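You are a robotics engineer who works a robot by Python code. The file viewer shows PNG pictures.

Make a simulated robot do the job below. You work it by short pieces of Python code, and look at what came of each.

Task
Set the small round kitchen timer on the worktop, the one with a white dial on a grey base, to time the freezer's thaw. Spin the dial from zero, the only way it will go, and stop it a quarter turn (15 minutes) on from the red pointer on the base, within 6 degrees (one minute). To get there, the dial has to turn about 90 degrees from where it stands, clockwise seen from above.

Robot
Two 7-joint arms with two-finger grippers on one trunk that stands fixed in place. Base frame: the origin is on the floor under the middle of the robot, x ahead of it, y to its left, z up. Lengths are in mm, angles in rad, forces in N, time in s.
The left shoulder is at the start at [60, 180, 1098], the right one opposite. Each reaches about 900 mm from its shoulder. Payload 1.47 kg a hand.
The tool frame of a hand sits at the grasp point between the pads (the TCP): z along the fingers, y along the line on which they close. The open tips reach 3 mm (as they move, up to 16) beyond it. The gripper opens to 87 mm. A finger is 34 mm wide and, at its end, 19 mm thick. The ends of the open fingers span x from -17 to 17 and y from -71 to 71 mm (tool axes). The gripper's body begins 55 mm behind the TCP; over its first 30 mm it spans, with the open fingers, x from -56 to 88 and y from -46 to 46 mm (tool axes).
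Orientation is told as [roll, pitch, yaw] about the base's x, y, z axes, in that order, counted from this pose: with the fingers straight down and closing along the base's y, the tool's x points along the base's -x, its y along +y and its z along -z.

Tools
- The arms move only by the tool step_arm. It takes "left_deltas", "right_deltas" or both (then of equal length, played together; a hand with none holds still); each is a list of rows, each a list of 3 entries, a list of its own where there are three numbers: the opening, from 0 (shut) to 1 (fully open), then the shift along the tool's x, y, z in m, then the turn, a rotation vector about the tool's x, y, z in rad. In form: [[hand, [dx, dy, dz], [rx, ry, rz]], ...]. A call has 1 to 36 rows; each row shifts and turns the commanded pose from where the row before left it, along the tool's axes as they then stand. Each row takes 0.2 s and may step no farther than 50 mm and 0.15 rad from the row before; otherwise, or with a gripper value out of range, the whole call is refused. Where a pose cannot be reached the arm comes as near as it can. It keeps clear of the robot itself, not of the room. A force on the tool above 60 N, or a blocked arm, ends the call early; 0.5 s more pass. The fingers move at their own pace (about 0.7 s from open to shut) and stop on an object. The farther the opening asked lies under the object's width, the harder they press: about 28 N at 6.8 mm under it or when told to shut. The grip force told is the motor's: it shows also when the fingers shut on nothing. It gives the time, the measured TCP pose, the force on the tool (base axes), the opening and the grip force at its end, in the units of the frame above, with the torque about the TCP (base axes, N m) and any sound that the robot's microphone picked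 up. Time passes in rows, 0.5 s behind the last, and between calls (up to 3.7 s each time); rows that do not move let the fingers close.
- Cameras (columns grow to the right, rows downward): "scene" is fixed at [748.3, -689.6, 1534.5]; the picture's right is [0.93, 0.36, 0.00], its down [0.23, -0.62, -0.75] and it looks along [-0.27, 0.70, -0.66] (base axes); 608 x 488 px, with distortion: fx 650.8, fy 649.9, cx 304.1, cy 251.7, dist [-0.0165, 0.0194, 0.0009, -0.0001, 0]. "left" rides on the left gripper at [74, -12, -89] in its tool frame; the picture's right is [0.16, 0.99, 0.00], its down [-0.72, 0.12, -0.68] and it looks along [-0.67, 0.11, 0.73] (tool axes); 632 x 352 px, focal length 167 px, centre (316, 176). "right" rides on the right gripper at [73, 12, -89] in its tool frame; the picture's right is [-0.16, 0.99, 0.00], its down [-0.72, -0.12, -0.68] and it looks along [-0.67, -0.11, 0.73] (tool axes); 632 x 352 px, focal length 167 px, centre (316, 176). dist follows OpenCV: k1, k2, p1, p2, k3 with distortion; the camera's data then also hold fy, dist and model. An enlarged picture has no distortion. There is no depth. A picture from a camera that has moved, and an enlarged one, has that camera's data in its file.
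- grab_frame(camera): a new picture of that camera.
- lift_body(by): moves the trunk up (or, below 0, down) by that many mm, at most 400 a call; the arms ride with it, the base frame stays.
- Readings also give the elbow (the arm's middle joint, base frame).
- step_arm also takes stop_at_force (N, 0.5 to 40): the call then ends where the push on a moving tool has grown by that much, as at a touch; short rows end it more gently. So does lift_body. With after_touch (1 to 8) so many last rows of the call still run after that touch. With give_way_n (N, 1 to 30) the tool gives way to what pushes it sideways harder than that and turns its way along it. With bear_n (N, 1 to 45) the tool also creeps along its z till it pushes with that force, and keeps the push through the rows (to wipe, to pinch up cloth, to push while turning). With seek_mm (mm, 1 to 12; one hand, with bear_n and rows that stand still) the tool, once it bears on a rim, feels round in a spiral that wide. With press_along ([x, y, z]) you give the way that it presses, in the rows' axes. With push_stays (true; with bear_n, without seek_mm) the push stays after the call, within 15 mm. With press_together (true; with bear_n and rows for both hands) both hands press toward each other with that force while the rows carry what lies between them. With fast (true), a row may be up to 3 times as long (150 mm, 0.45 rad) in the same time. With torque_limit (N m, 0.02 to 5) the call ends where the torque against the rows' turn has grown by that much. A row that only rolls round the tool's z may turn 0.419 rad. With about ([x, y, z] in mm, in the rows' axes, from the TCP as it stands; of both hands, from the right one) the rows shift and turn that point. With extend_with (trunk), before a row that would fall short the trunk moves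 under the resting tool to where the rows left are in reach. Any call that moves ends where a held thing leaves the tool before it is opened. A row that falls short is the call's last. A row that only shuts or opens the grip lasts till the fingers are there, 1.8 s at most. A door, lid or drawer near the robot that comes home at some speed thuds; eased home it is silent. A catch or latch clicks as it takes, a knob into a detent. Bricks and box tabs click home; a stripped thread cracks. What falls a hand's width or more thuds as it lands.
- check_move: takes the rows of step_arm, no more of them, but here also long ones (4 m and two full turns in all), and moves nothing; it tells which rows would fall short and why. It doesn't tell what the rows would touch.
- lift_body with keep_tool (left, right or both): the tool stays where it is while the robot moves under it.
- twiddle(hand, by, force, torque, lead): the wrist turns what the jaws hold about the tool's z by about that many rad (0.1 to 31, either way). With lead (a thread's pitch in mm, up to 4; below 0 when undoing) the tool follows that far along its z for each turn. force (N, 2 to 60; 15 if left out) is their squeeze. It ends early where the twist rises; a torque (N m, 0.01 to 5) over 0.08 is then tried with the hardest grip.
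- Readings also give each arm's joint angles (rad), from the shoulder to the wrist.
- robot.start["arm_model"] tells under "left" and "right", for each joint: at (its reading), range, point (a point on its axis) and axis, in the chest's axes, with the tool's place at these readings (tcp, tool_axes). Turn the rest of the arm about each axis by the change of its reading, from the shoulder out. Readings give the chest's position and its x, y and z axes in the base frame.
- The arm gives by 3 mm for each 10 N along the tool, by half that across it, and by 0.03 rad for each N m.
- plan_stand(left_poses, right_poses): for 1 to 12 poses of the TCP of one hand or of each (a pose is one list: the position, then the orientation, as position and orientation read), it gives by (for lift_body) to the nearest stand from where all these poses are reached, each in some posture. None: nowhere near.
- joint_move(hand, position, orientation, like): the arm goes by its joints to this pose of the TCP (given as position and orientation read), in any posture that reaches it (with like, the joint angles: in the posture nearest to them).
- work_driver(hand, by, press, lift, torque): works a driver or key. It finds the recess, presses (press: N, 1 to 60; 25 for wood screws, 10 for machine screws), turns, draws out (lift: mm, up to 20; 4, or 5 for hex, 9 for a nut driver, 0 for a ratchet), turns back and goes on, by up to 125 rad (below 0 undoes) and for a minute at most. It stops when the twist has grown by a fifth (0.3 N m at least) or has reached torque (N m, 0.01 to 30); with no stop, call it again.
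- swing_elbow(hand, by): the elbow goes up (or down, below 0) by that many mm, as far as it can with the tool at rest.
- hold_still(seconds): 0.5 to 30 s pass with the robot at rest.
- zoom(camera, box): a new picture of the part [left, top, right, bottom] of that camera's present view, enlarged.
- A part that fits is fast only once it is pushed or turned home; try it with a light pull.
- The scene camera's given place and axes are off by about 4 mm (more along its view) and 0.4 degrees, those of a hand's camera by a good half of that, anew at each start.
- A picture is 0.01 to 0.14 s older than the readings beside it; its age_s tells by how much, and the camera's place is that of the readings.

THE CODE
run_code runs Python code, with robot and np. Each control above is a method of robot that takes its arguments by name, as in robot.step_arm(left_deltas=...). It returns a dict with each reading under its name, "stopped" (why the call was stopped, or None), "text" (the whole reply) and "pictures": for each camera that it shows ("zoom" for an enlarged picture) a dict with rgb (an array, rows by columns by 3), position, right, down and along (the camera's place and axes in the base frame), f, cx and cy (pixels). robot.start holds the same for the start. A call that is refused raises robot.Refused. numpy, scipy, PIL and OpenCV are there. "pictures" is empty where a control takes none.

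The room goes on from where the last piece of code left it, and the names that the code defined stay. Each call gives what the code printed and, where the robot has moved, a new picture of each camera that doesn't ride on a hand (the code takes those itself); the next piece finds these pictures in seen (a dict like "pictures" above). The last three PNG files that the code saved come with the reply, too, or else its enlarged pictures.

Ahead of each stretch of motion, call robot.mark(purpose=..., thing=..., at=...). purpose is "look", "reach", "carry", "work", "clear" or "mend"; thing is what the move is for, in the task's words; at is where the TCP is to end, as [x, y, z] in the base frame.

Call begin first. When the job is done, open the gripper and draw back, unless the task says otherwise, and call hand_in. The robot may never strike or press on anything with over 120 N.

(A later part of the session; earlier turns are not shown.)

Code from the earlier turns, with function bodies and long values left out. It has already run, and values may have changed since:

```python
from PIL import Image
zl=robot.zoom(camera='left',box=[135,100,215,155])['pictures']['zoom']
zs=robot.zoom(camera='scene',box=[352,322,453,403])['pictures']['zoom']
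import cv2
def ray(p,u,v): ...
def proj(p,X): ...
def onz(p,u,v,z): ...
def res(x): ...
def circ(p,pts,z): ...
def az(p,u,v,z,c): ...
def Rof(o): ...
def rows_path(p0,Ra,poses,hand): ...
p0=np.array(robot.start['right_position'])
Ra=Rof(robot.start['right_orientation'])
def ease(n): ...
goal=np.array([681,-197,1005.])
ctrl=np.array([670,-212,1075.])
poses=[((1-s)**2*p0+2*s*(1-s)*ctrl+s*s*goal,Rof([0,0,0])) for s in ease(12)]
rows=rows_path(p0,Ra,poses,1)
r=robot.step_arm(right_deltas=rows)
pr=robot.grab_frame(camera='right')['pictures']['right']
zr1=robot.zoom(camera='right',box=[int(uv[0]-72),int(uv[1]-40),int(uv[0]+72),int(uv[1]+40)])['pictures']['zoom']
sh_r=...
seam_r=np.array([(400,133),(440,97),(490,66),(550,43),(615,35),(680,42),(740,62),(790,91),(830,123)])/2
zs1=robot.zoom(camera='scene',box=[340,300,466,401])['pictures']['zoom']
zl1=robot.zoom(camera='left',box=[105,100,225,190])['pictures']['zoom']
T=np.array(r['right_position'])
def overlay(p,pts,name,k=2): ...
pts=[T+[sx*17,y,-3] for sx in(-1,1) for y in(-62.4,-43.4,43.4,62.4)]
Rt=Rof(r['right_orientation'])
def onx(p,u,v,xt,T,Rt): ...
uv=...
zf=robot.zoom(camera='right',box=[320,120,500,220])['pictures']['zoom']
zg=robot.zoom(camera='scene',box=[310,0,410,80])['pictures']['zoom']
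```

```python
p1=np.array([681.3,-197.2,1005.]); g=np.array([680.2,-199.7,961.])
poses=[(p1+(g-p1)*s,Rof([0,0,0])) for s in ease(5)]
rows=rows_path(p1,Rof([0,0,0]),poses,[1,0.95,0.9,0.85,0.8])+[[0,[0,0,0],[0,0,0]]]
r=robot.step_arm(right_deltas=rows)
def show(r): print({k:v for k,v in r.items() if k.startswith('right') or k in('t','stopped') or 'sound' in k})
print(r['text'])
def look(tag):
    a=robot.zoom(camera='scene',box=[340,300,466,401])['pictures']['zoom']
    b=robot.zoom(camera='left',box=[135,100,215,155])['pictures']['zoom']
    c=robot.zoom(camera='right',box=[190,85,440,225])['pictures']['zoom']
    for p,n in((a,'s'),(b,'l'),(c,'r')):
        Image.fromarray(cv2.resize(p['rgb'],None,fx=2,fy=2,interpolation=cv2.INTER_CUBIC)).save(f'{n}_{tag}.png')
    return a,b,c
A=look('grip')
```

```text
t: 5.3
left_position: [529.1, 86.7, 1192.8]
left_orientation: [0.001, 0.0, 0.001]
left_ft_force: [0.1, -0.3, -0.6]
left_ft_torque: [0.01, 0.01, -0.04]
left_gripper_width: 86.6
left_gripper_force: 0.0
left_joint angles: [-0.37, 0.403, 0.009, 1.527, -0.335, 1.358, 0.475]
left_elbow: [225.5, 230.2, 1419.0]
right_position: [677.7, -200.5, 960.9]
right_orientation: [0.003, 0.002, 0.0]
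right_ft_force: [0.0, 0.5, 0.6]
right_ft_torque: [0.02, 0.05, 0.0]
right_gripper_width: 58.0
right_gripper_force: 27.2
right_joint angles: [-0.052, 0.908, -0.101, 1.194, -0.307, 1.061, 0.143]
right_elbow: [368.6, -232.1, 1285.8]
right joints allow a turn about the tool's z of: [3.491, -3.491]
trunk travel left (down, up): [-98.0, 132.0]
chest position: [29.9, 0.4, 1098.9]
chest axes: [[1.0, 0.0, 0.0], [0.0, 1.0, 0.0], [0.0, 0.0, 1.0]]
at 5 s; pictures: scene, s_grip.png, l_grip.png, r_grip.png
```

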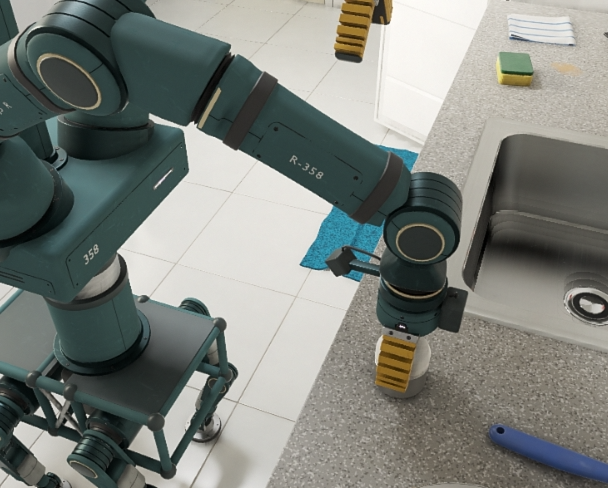

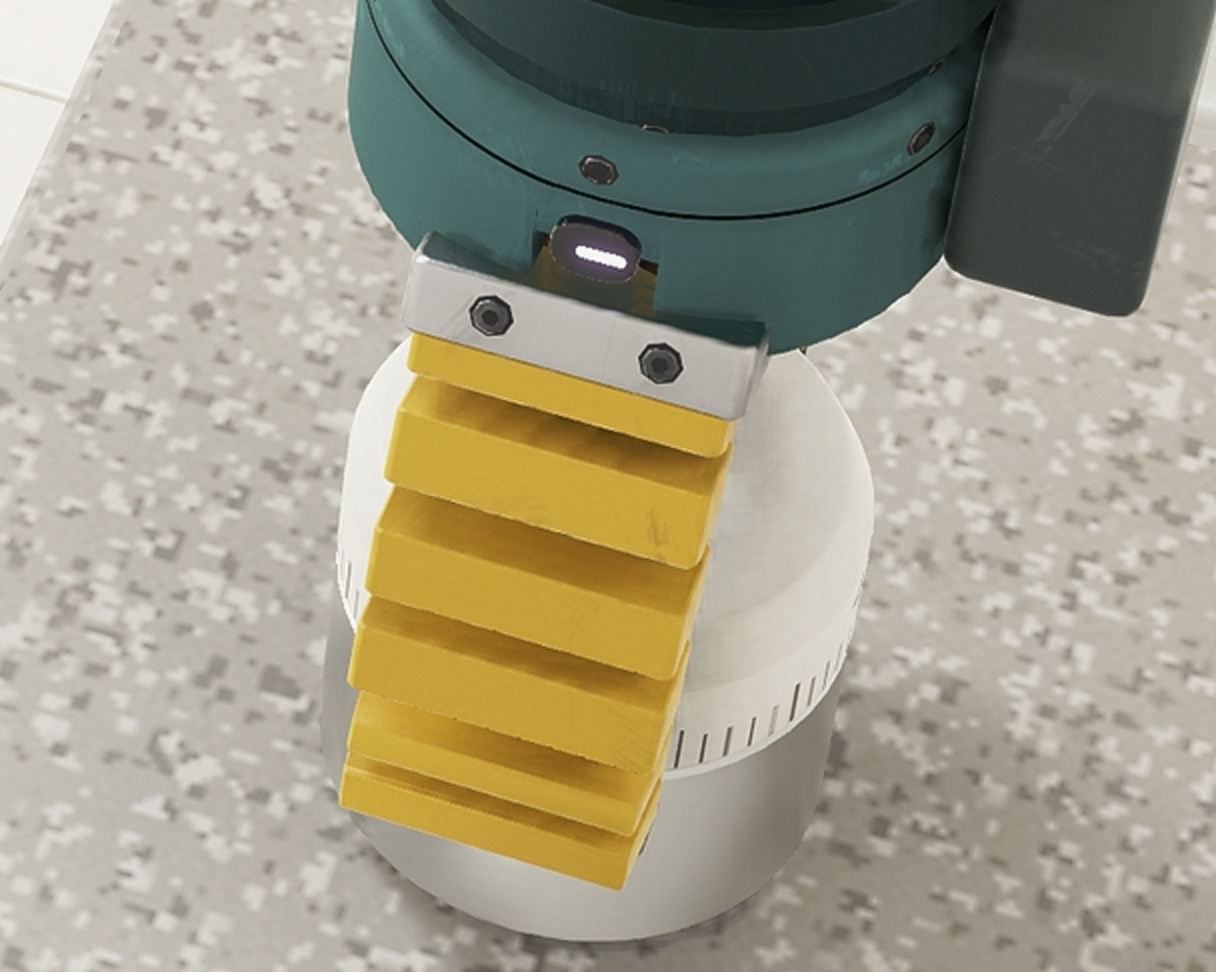

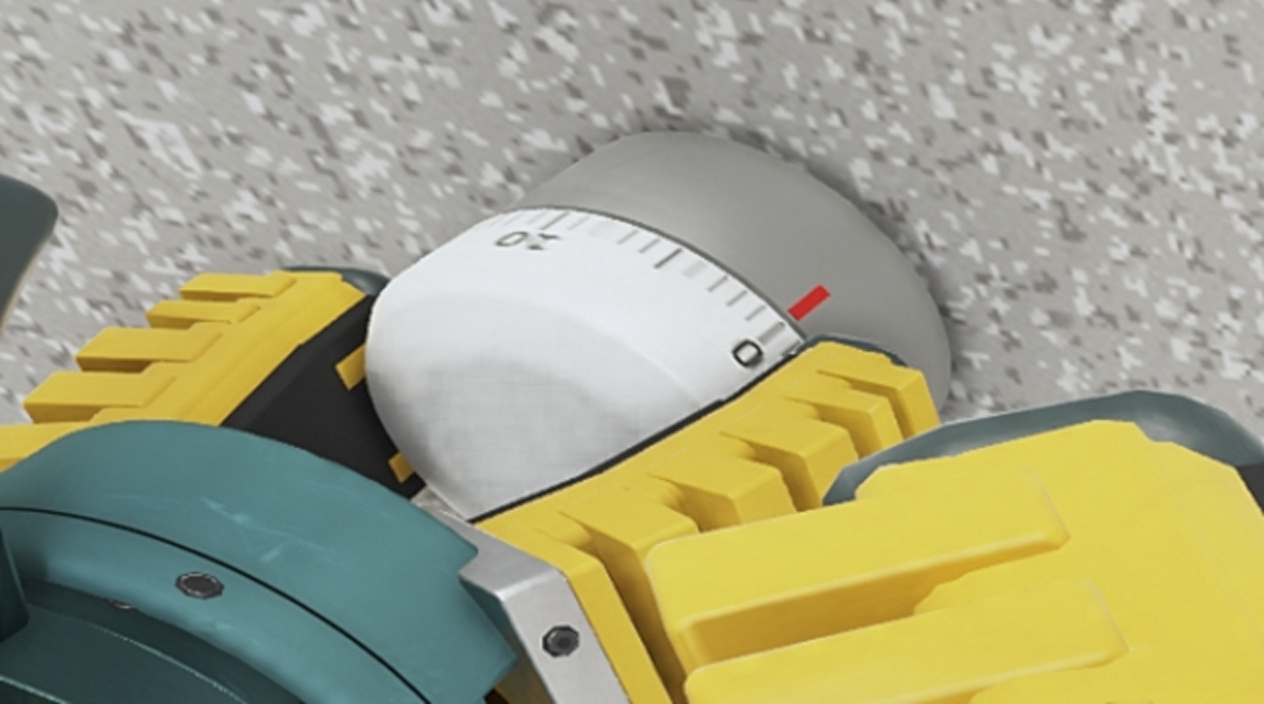

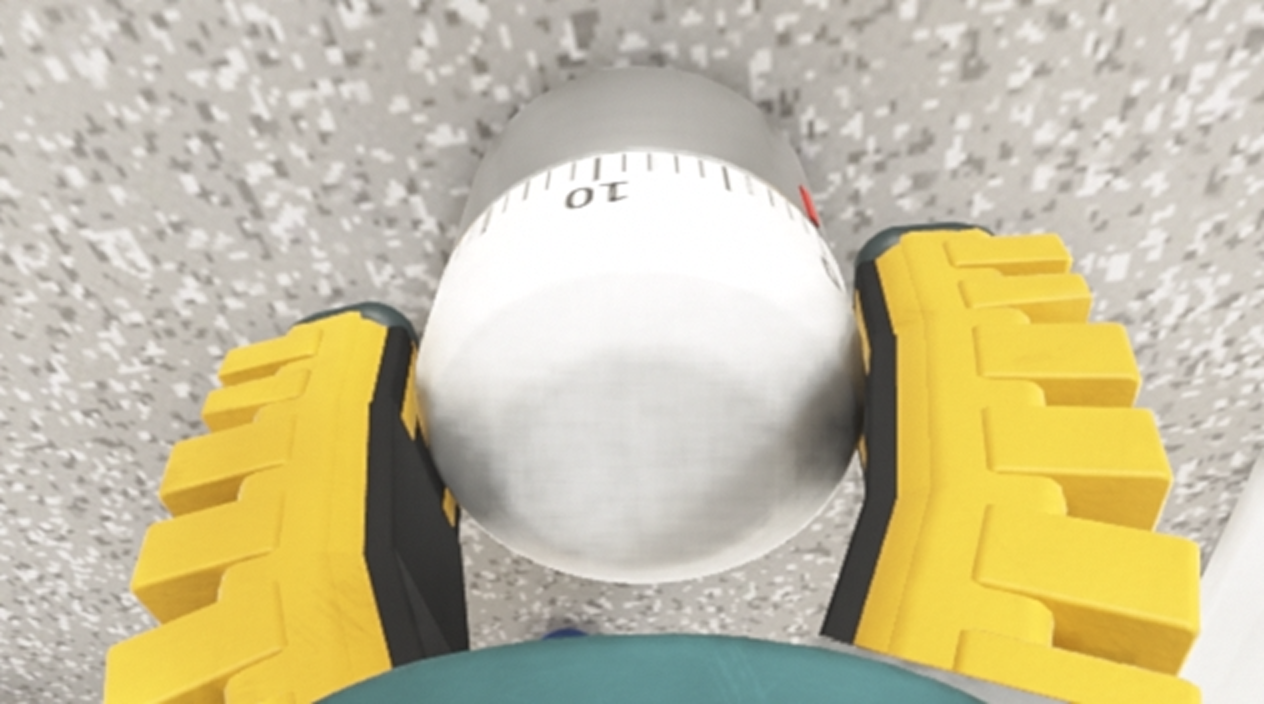

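```python
T=np.array(r['right_position']);Rt=Rof(r['right_orientation']);a,b,c=A
for uv in [(856,262),(868,238),(895,226),(940,222),(870,350),(872,495),(412,335),(400,312),(375,302),(400,400)]:
    print(uv,onx(c,uv[0]/2,uv[1]/2,15,T,Rt))
sh2=np.array([(417,390),(430,455),(465,515),(520,555),(580,577),(640,583),(720,572),(790,537),(840,485),(862,425)])/2
se2=np.array([(470,230),(500,197),(540,171),(590,155),(640,150),(690,154),(740,168),(780,193),(810,222)])/2
for z in (963,965,967): print(z,circ(c,sh2,z))
for z in (942,944,946): print(z,circ(c,se2,z))
print(T)
zt=robot.zoom(camera='right',box=[330,110,436,169])['pictures']['zoom']
Image.fromarray(cv2.resize(zt['rgb'],None,fx=2,fy=2,interpolation=cv2.INTER_CUBIC)).save('zt.png')
```

```text
(856, 262) [15.  29.1  4.4]
(868, 238) [15.  31.6  9.7]
(895, 226) [15.  35.4 11.7]
(940, 222) [15.  40.9 11.1]
(870, 350) [ 15.   27.2 -13.7]
(872, 495) [ 15.   23.2 -35. ]
(412, 335) [ 15.  -27.5   1.5]
(400, 312) [ 15.  -30.4   7.6]
(375, 302) [ 15.  -34.8  11.1]
(400, 400) [ 15.  -26.2 -11.9]
963 (array([ 682.7, -201.4,   30. ]), 0.32)
965 (array([ 680.9, -201.2,   29.3]), 0.32)
967 (array([ 679.2, -200.9,   28.6]), 0.31)
942 (array([ 681.3, -200.9,   31.1]), 0.1)
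944 (array([ 679.9, -200.7,   30.5]), 0.1)
946 (array([ 678.5, -200.5,   29.9]), 0.1)
[ 677.7 -200.5  960.9]
at 5 s; pictures: zt.png
```

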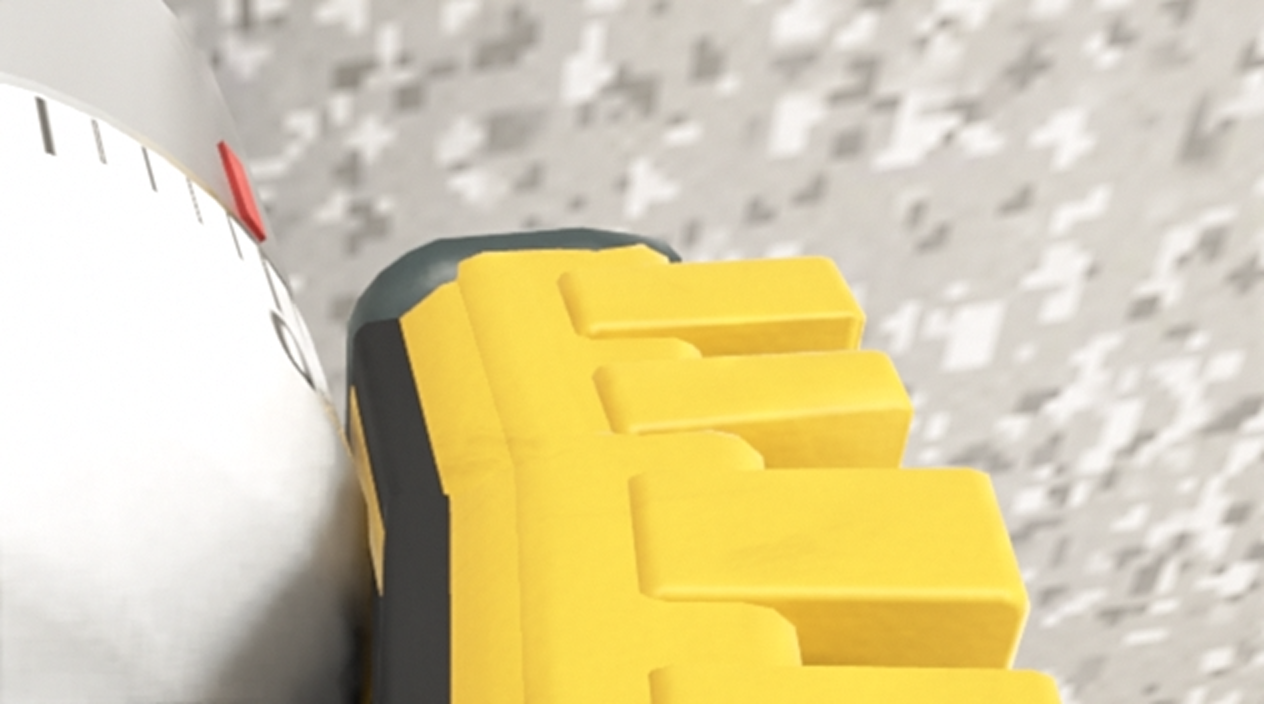

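```python
robot.mark(purpose='work',thing='white dial of the kitchen timer',at=[680,-199,959])
Z=[0,[0,0,0],[0,0,0]]
rows=[Z]*4+[[0,[0,0,0],[0,0,a]] for a in (0.05,0.1,0.12,0.1,0.05)]
r=robot.step_arm(right_deltas=rows,bear_n=12,push_stays=True,about=[-2,0,0])
print(r['text'])
A=look('t1')
```

```text
t: 7.5
left_position: [528.8, 86.0, 1192.7]
left_orientation: [0.001, -0.002, 0.001]
left_ft_force: [0.1, 0.3, 0.3]
left_ft_torque: [0.0, -0.02, 0.01]
left_gripper_width: 86.6
left_gripper_force: 0.0
left_joint angles: [-0.37, 0.403, 0.009, 1.527, -0.335, 1.358, 0.475]
left_elbow: [225.5, 230.2, 1419.0]
right_position: [678.2, -200.3, 959.6]
right_orientation: [0.005, -0.006, -0.417]
right_ft_force: [0.1, -2.8, 12.1]
right_still pressing with: 12
right_ft_torque: [0.06, -0.01, 0.04]
right_gripper_width: 59.9
right_gripper_force: 25.3
right_joint angles: [-0.103, 0.913, -0.195, 1.199, -0.225, 1.037, 0.515]
right_elbow: [370.6, -220.8, 1289.1]
right joints allow a turn about the tool's z of: [3.142, -3.84]
trunk travel left (down, up): [-98.0, 132.0]
chest position: [28.8, 0.5, 1098.5]
chest axes: [[1.0, 0.0, 0.001], [0.0, 1.0, 0.0], [-0.001, 0.0, 1.0]]
at 7 s; pictures: scene, s_t1.png, l_t1.png, r_t1.png
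```

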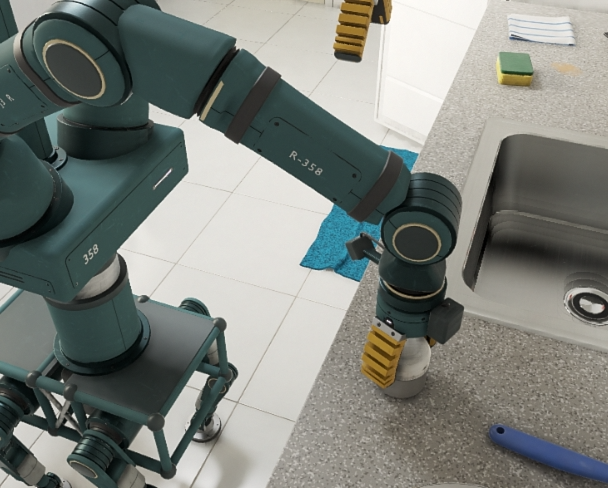

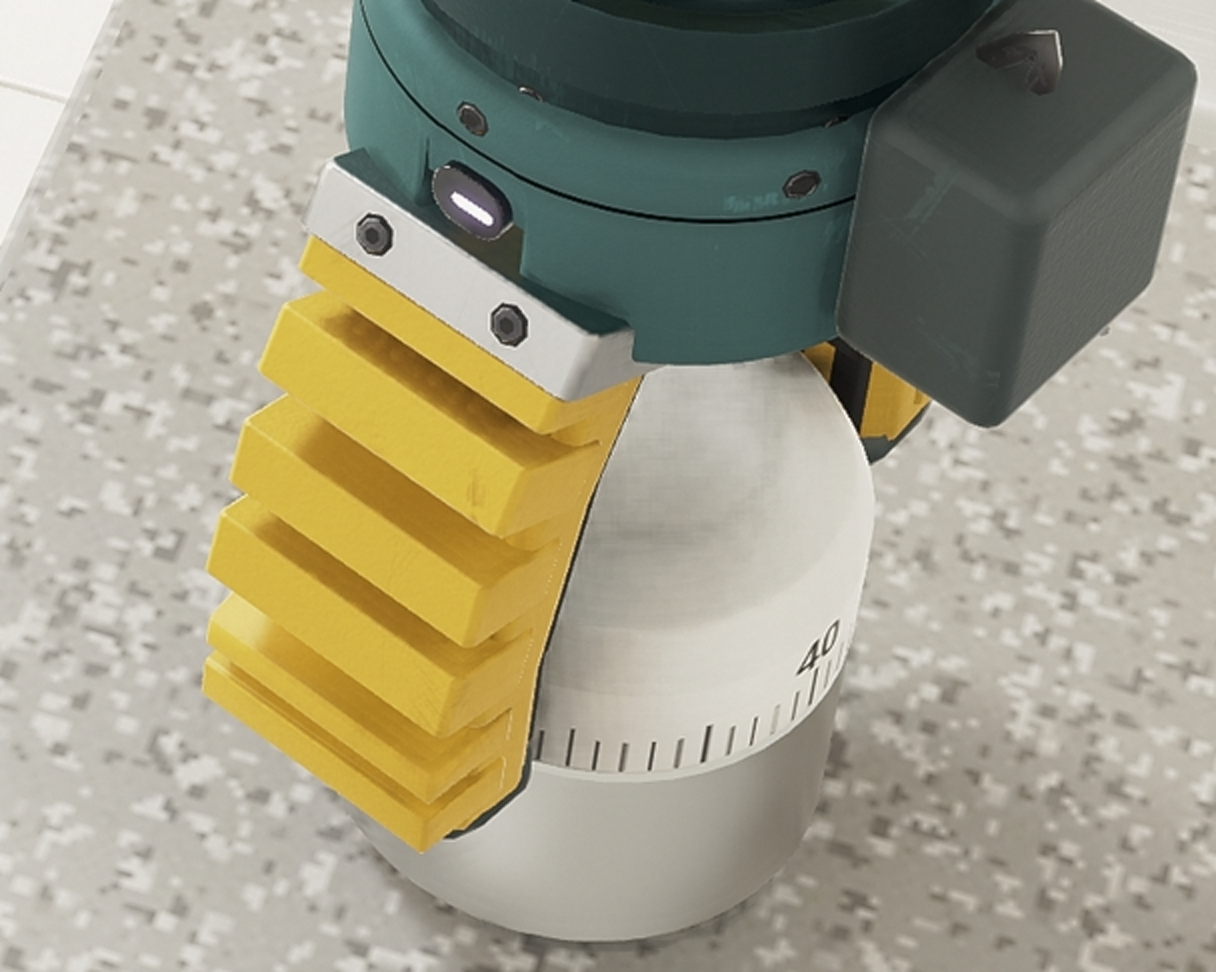

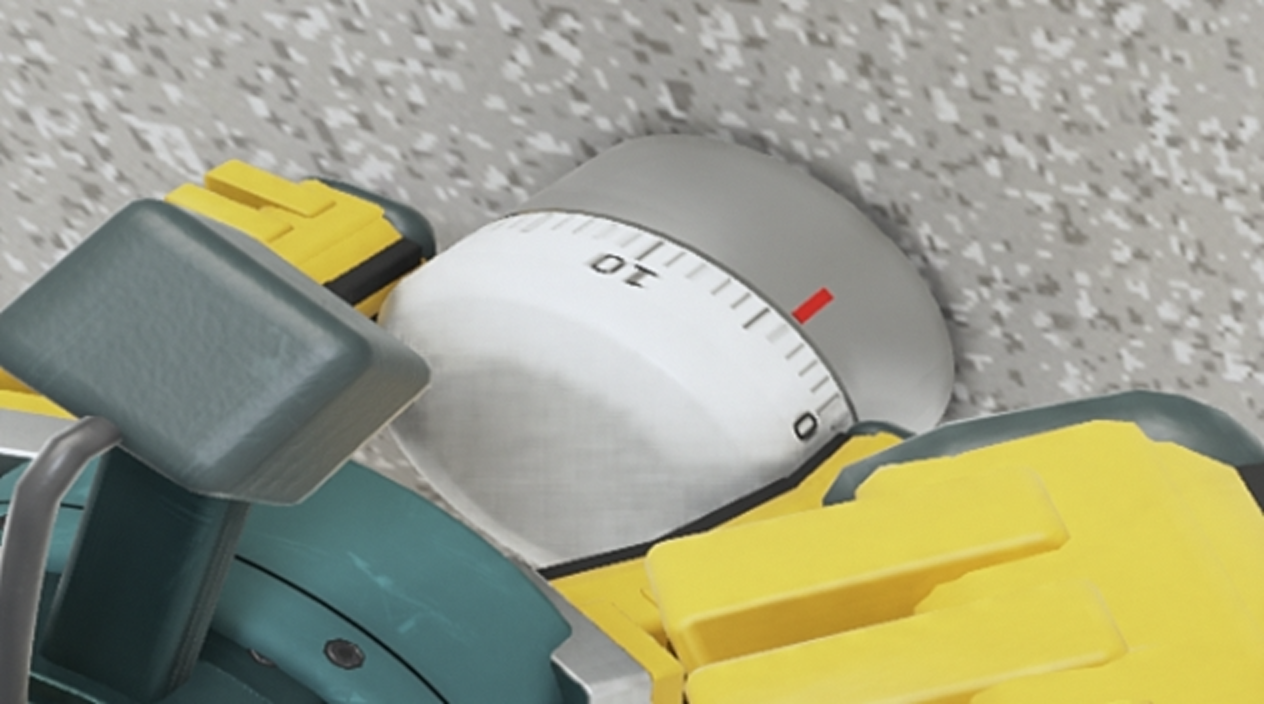

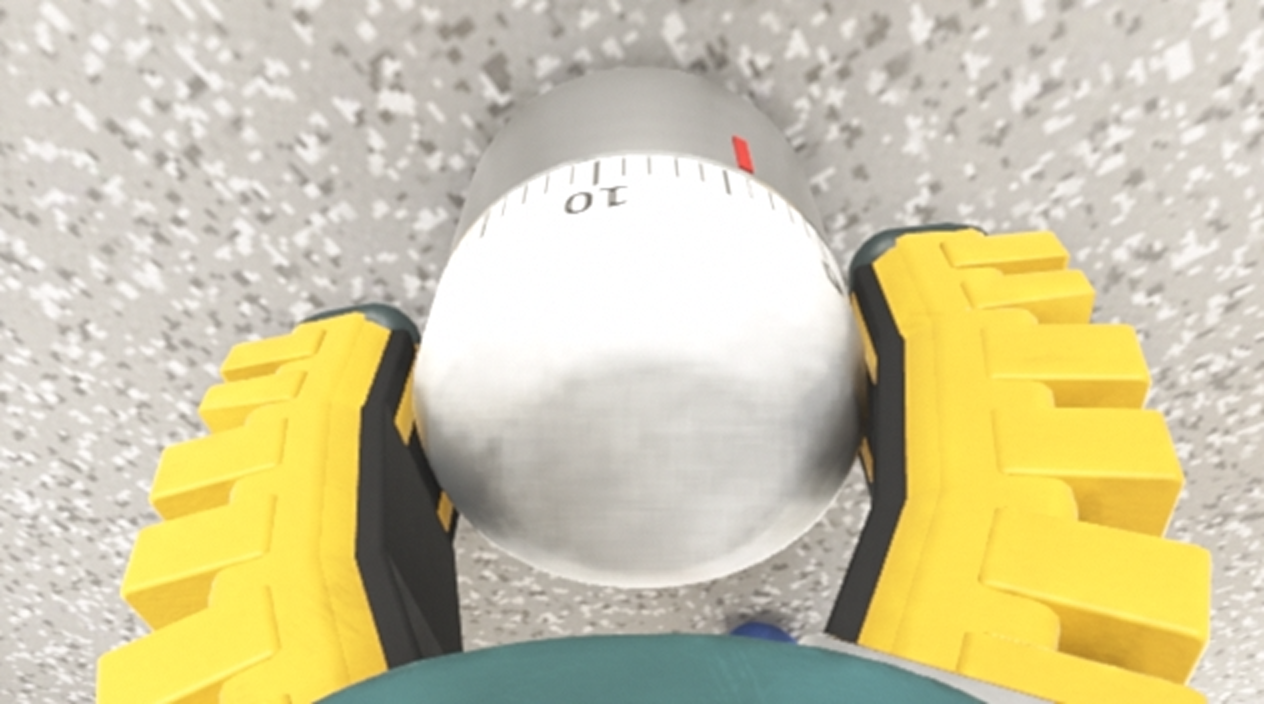

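```python
st=np.array([0.06,0.11,0.14,0.14,0.14,0.14,0.14,0.14,0.1,0.05]); st*=1.16/st.sum()
r=robot.step_arm(right_deltas=[[0,[0,0,0],[0,0,float(a)]] for a in st],bear_n=12,push_stays=True,about=[-2,0,0])
show(r)
A=look('t2')
```

```text
{'stopped': None, 't': 9.8, 'right_position': [679.2, -198.7, 958.8], 'right_orientation': [0.005, 0.001, -1.575], 'right_ft_force': [-4.1, -0.9, 13.6], 'right_still pressing with': 12, 'right_ft_torque': [-0.16, 0.07, 0.04], 'right_gripper_width': 59.9, 'right_gripper_force': 26.1, 'right_joint angles': [-0.241, 0.958, -0.457, 1.187, 0.023, 1.031, 1.529], 'right_elbow': [372.8, -184.2, 1288.7], "right joints allow a turn about the tool's z of": [1.92, -5.061]}
at 10 s; pictures: scene, s_t2.png, l_t2.png, r_t2.png
```

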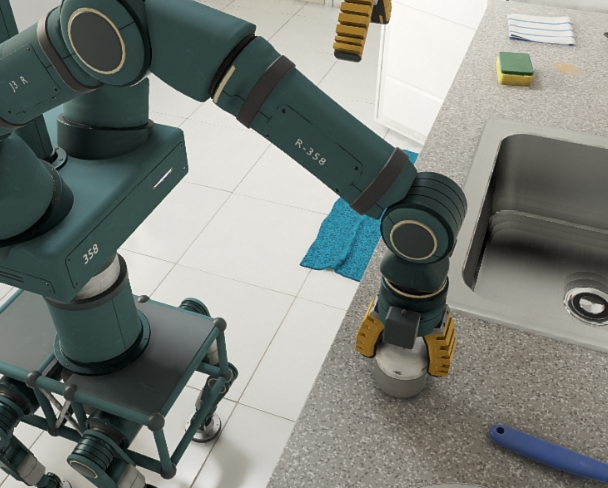

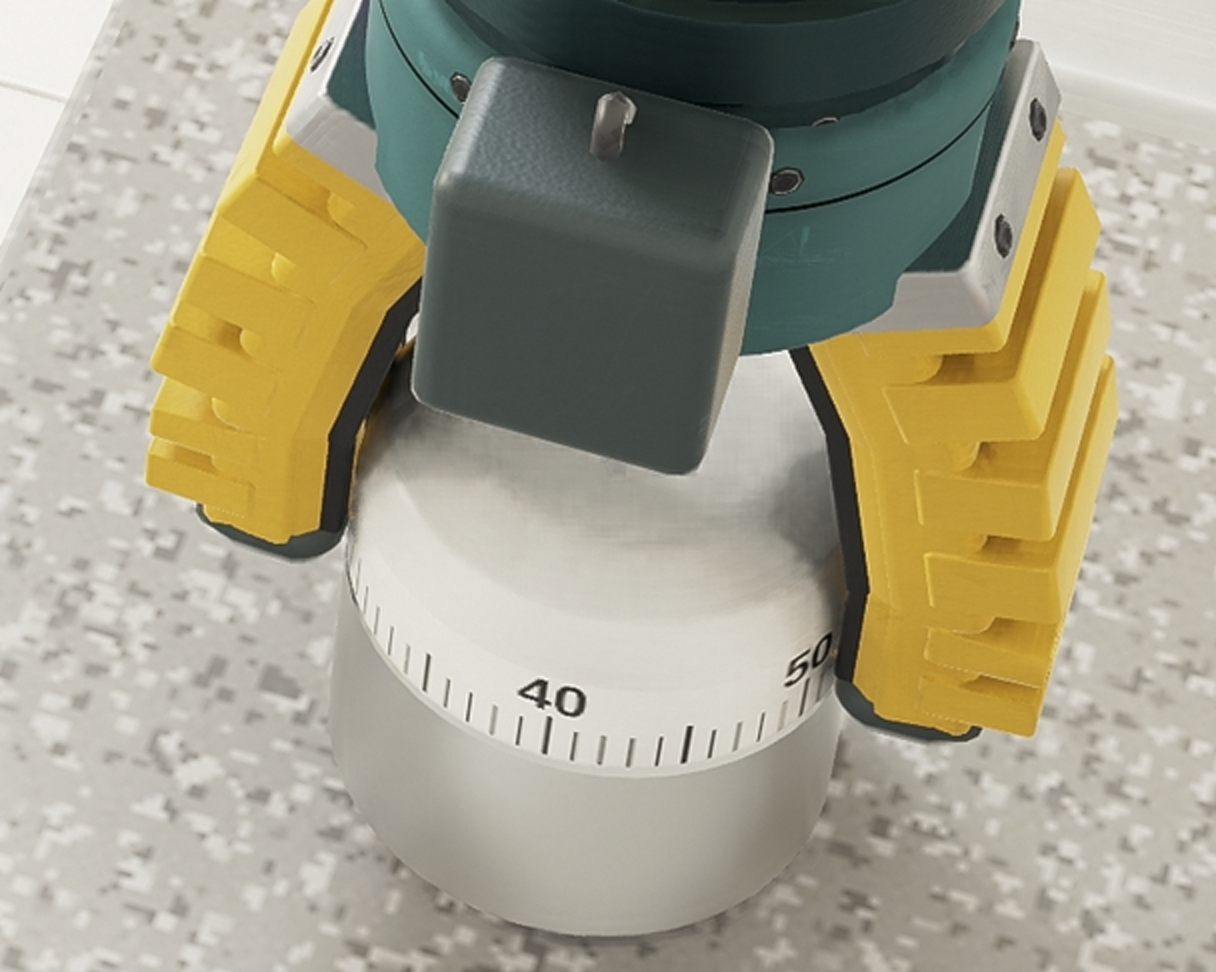

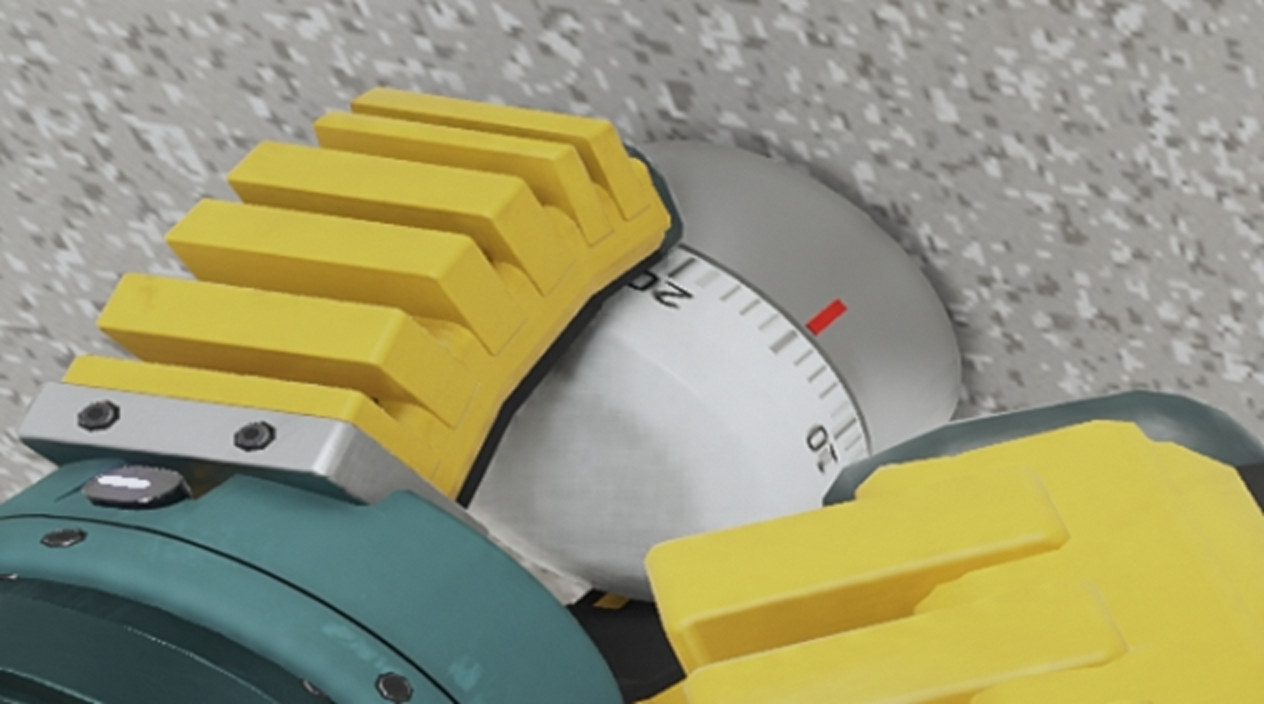

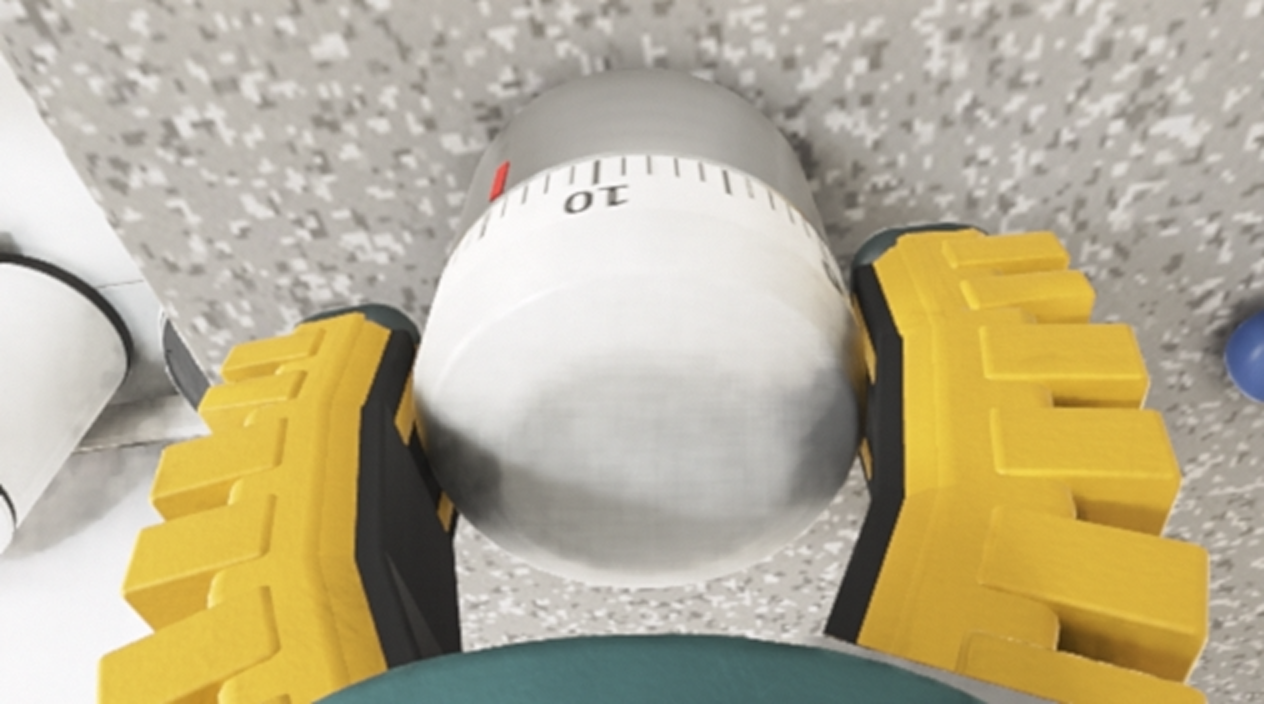

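```python
def fine(tag):
    b=robot.zoom(camera='left',box=[135,100,215,155])['pictures']['zoom']
    Image.fromarray(b['rgb']).crop((320,110,470,250)).resize((1200,1120),Image.LANCZOS).save(f'f_{tag}.png'); return b
b2=fine('t2')
Image.fromarray(zl['rgb']).crop((320,110,470,250)).resize((1200,1120),Image.LANCZOS).save('f_0.png')
zq=robot.zoom(camera='right',box=[255,100,361,159])['pictures']['zoom']
Image.fromarray(cv2.resize(zq['rgb'],None,fx=2,fy=2,interpolation=cv2.INTER_CUBIC)).save('zq.png')
```

```text
at 10 s; pictures: f_t2.png, f_0.png, zq.png
```

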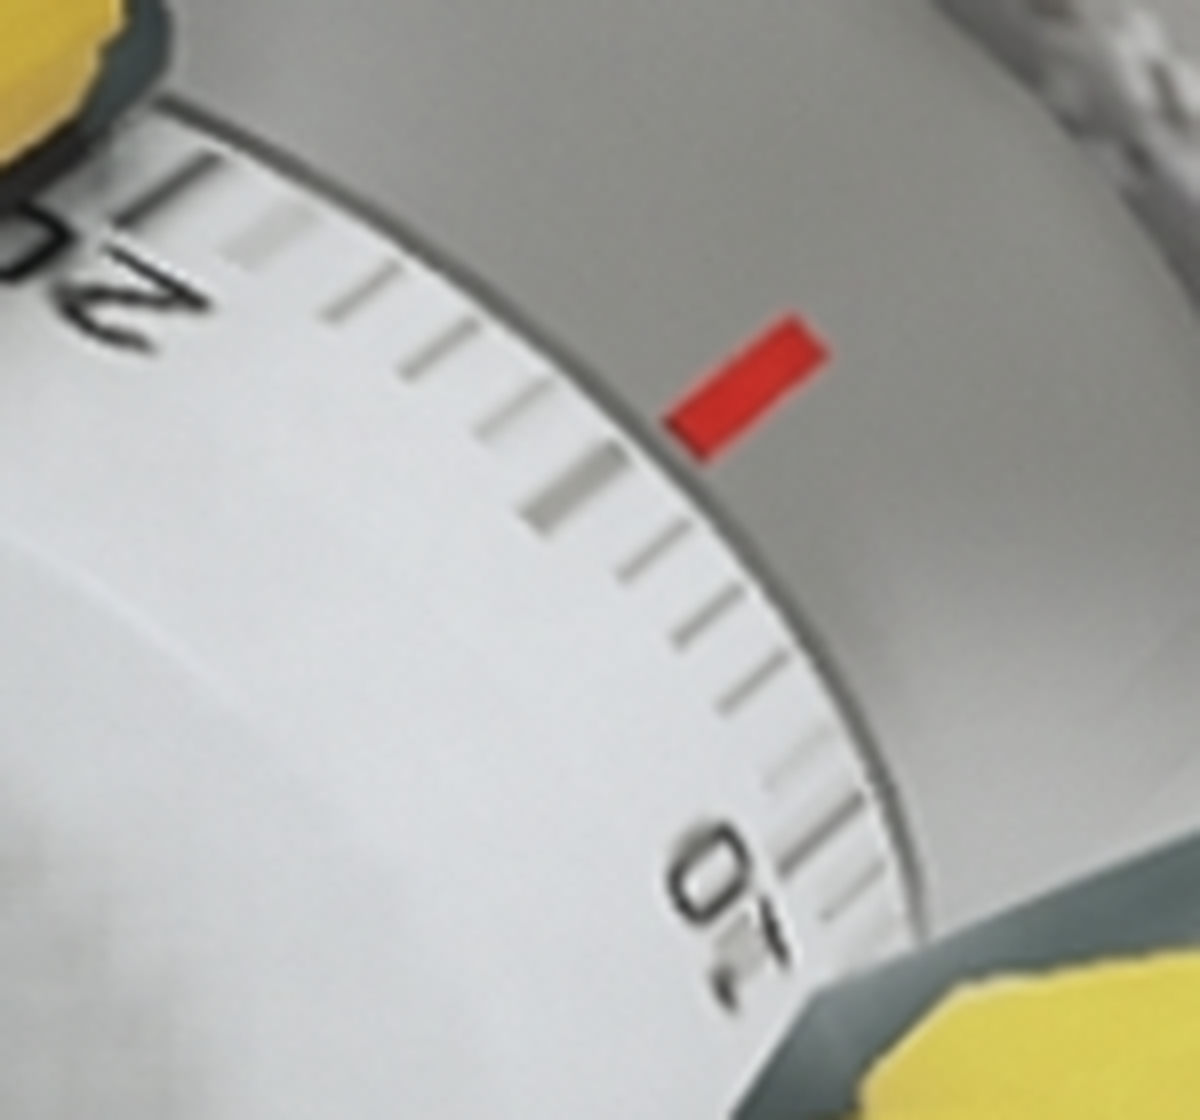

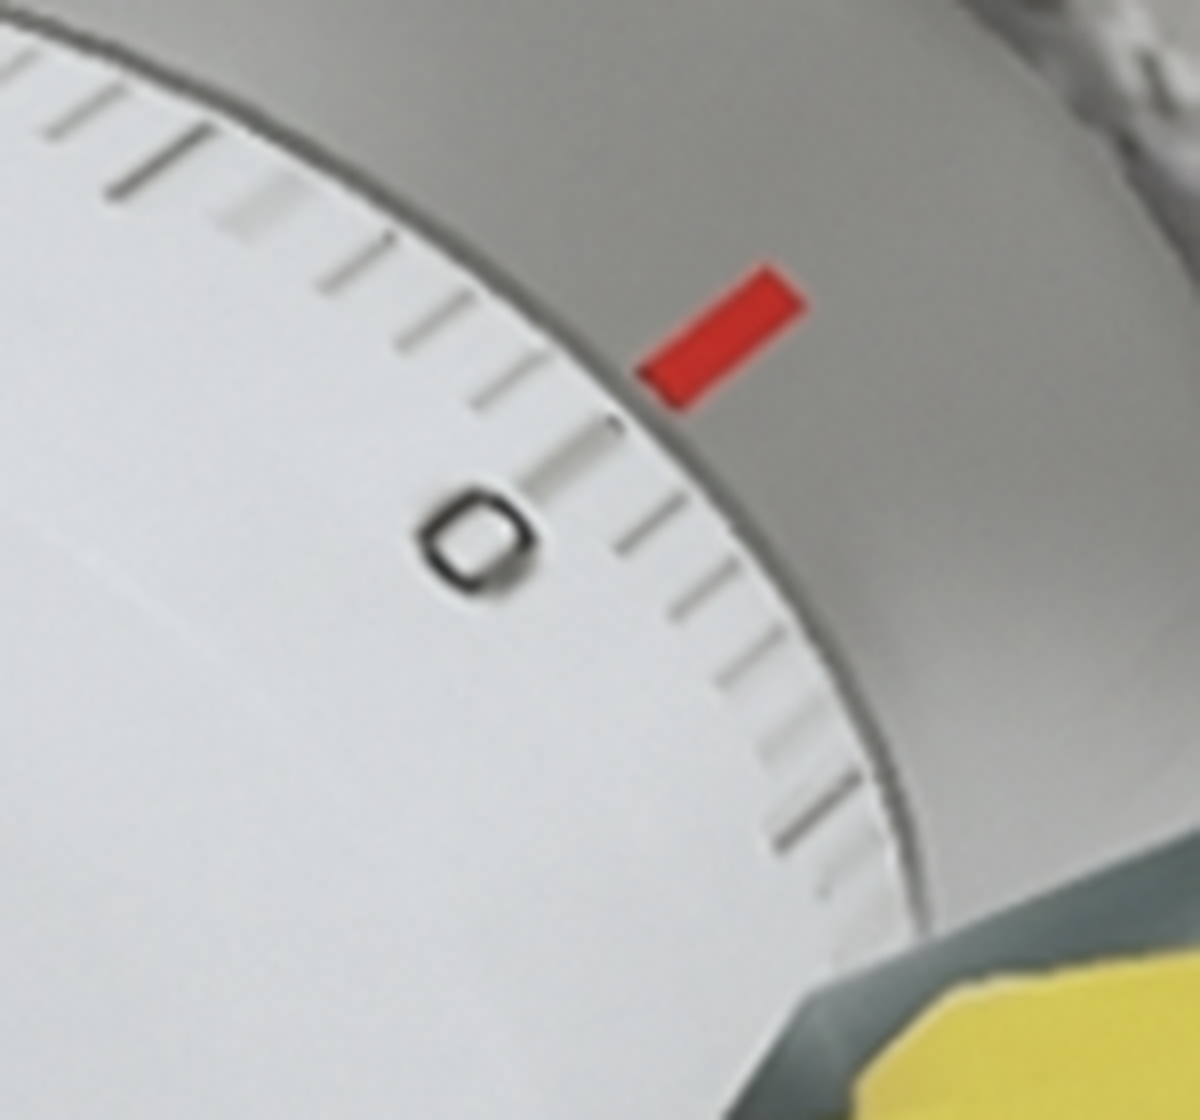

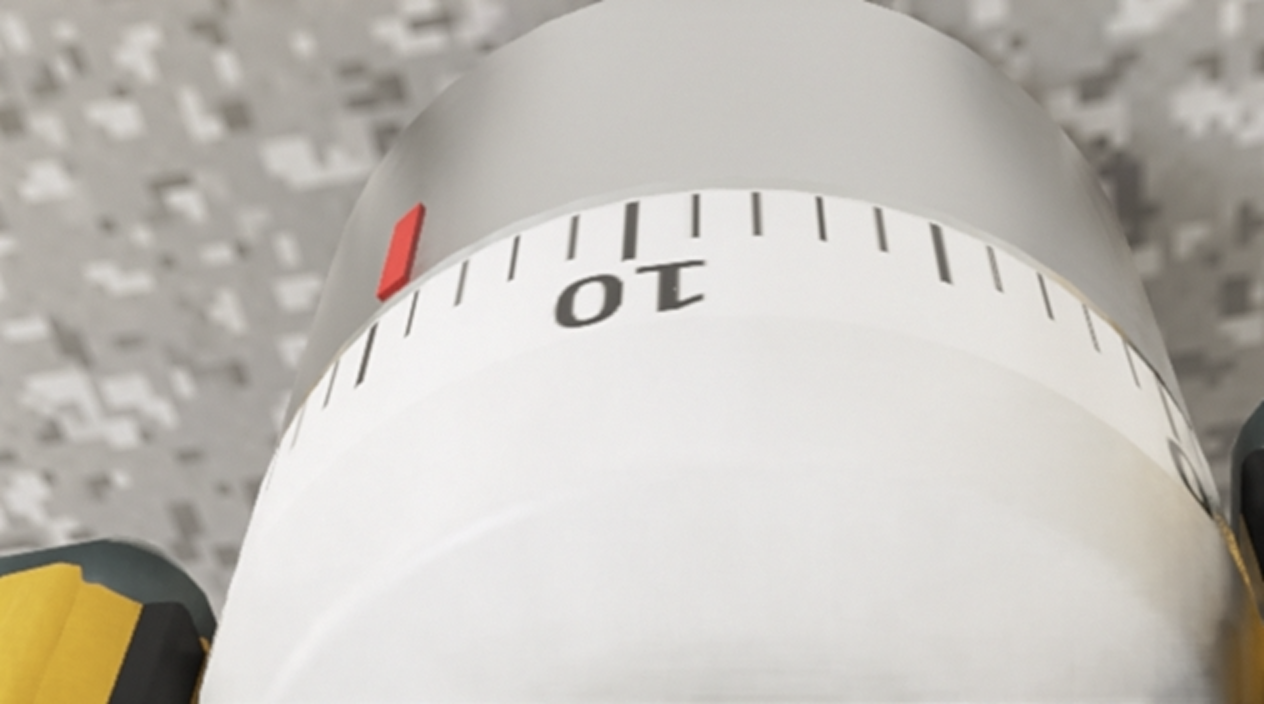

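```python
r=robot.step_arm(right_deltas=[[0,[0,0,0],[0,0,0.04]]],bear_n=12,about=[-2,0,0])
show(r)
T=np.array(r['right_position']);Rt=Rof(r['right_orientation'])
end=T+[-25,-25,110]; ctrl=T+[0,0,80]
robot.mark(purpose='clear',thing='white dial of the kitchen timer',at=end.round().tolist())
poses=[((1-s)**2*T+2*s*(1-s)*ctrl+s*s*end,Rt) for s in ease(7)]
r=robot.step_arm(right_deltas=[[1,[0,0,0],[0,0,0]]]+rows_path(T,Rt,poses,1))
print(r['text'])
b3=fine('end')
a3=robot.zoom(camera='scene',box=[352,322,453,403])['pictures']['zoom']
Image.fromarray(np.hstack([zs['rgb'],a3['rgb']])).save('cmp.png')
Image.fromarray(b3['rgb']).save('l_end.png')
```

```text
{'stopped': None, 't': 10.3, 'right_position': [679.3, -198.6, 958.8], 'right_orientation': [0.005, -0.003, -1.614], 'right_ft_force': [-2.4, -0.4, 10.9], 'right_ft_torque': [0.0, 0.03, 0.01], 'right_gripper_width': 59.9, 'right_gripper_force': 26.0, 'right_joint angles': [-0.246, 0.96, -0.468, 1.189, 0.03, 1.031, 1.566], 'right_elbow': [373.5, -181.7, 1286.9], "right joints allow a turn about the tool's z of": [1.92, -5.061]}
t: 12.8
left_position: [528.8, 86.5, 1192.2]
left_orientation: [0.001, 0.0, 0.001]
left_ft_force: [-0.7, 0.1, -0.1]
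left_ft_torque: [0.0, 0.0, 0.0]
left_gripper_width: 86.6
left_gripper_force: 0.1
left_joint angles: [-0.37, 0.403, 0.009, 1.527, -0.335, 1.358, 0.475]
left_elbow: [225.5, 230.2, 1419.0]
right_position: [656.7, -224.2, 1063.1]
right_orientation: [0.008, -0.003, -1.613]
right_ft_force: [0.5, 0.1, 0.4]
right_ft_torque: [0.01, 0.0, 0.02]
right_gripper_width: 87.0
right_gripper_force: 0.0
right_joint angles: [-0.302, 0.771, -0.504, 1.215, -0.009, 1.19, 1.546]
right_elbow: [330.4, -200.9, 1343.9]
right joints allow a turn about the tool's z of: [1.92, -5.061]
trunk travel left (down, up): [-98.0, 132.0]
chest position: [30.5, -0.1, 1097.7]
chest axes: [[1.0, 0.0, 0.0001], [0.0, 1.0, -0.0001], [-0.0001, 0.0001, 1.0]]
at 13 s; pictures: scene, f_end.png, cmp.png, l_end.png
```

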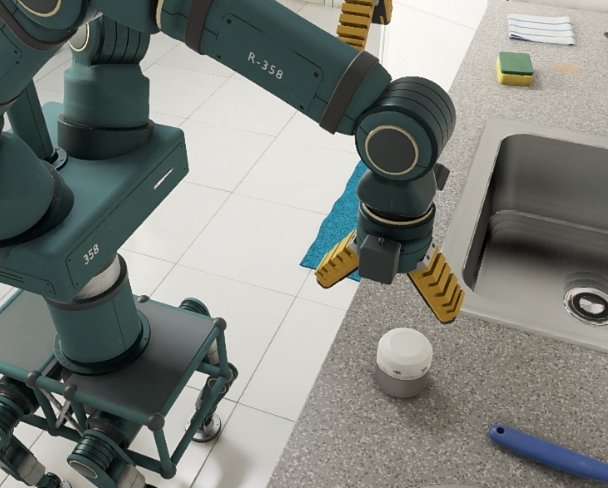

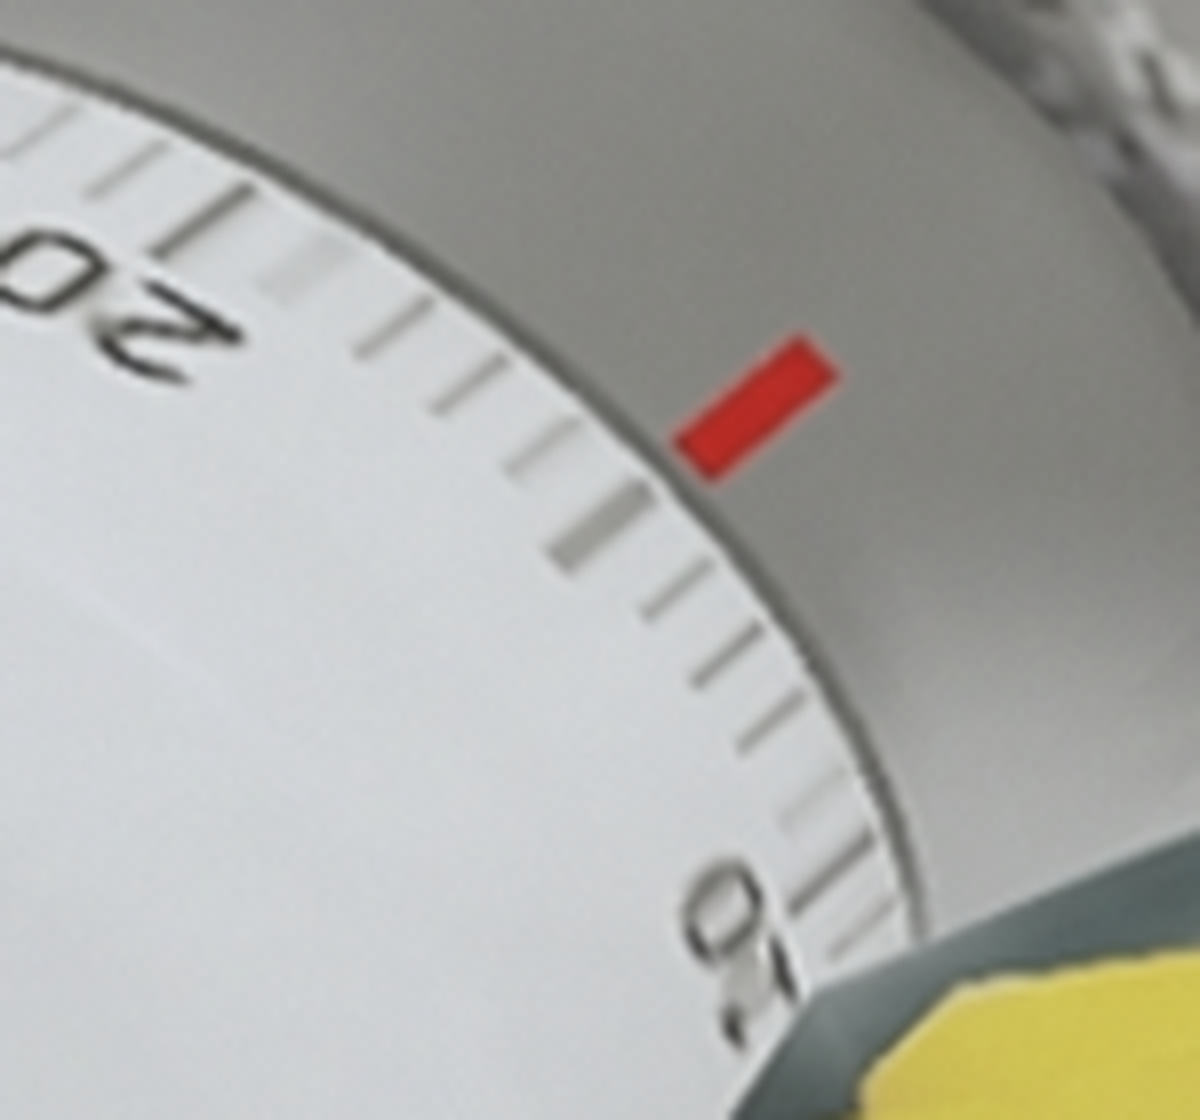

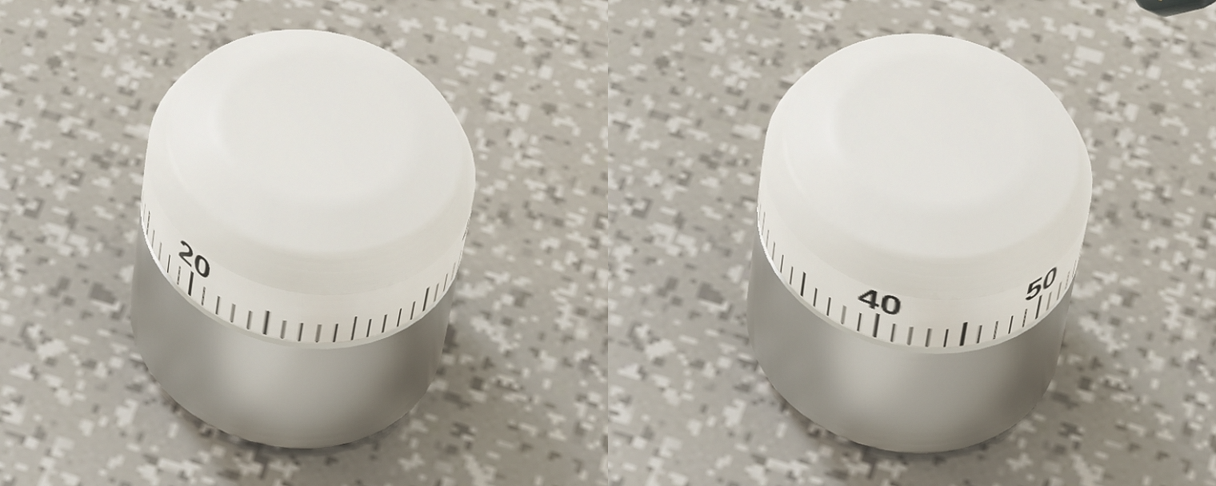

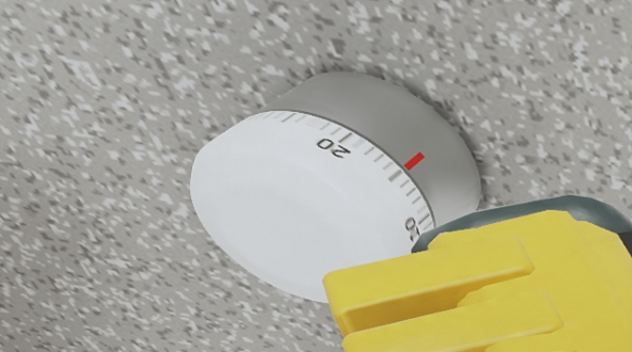

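Request:
hand_in()

```text
Handed in.
```

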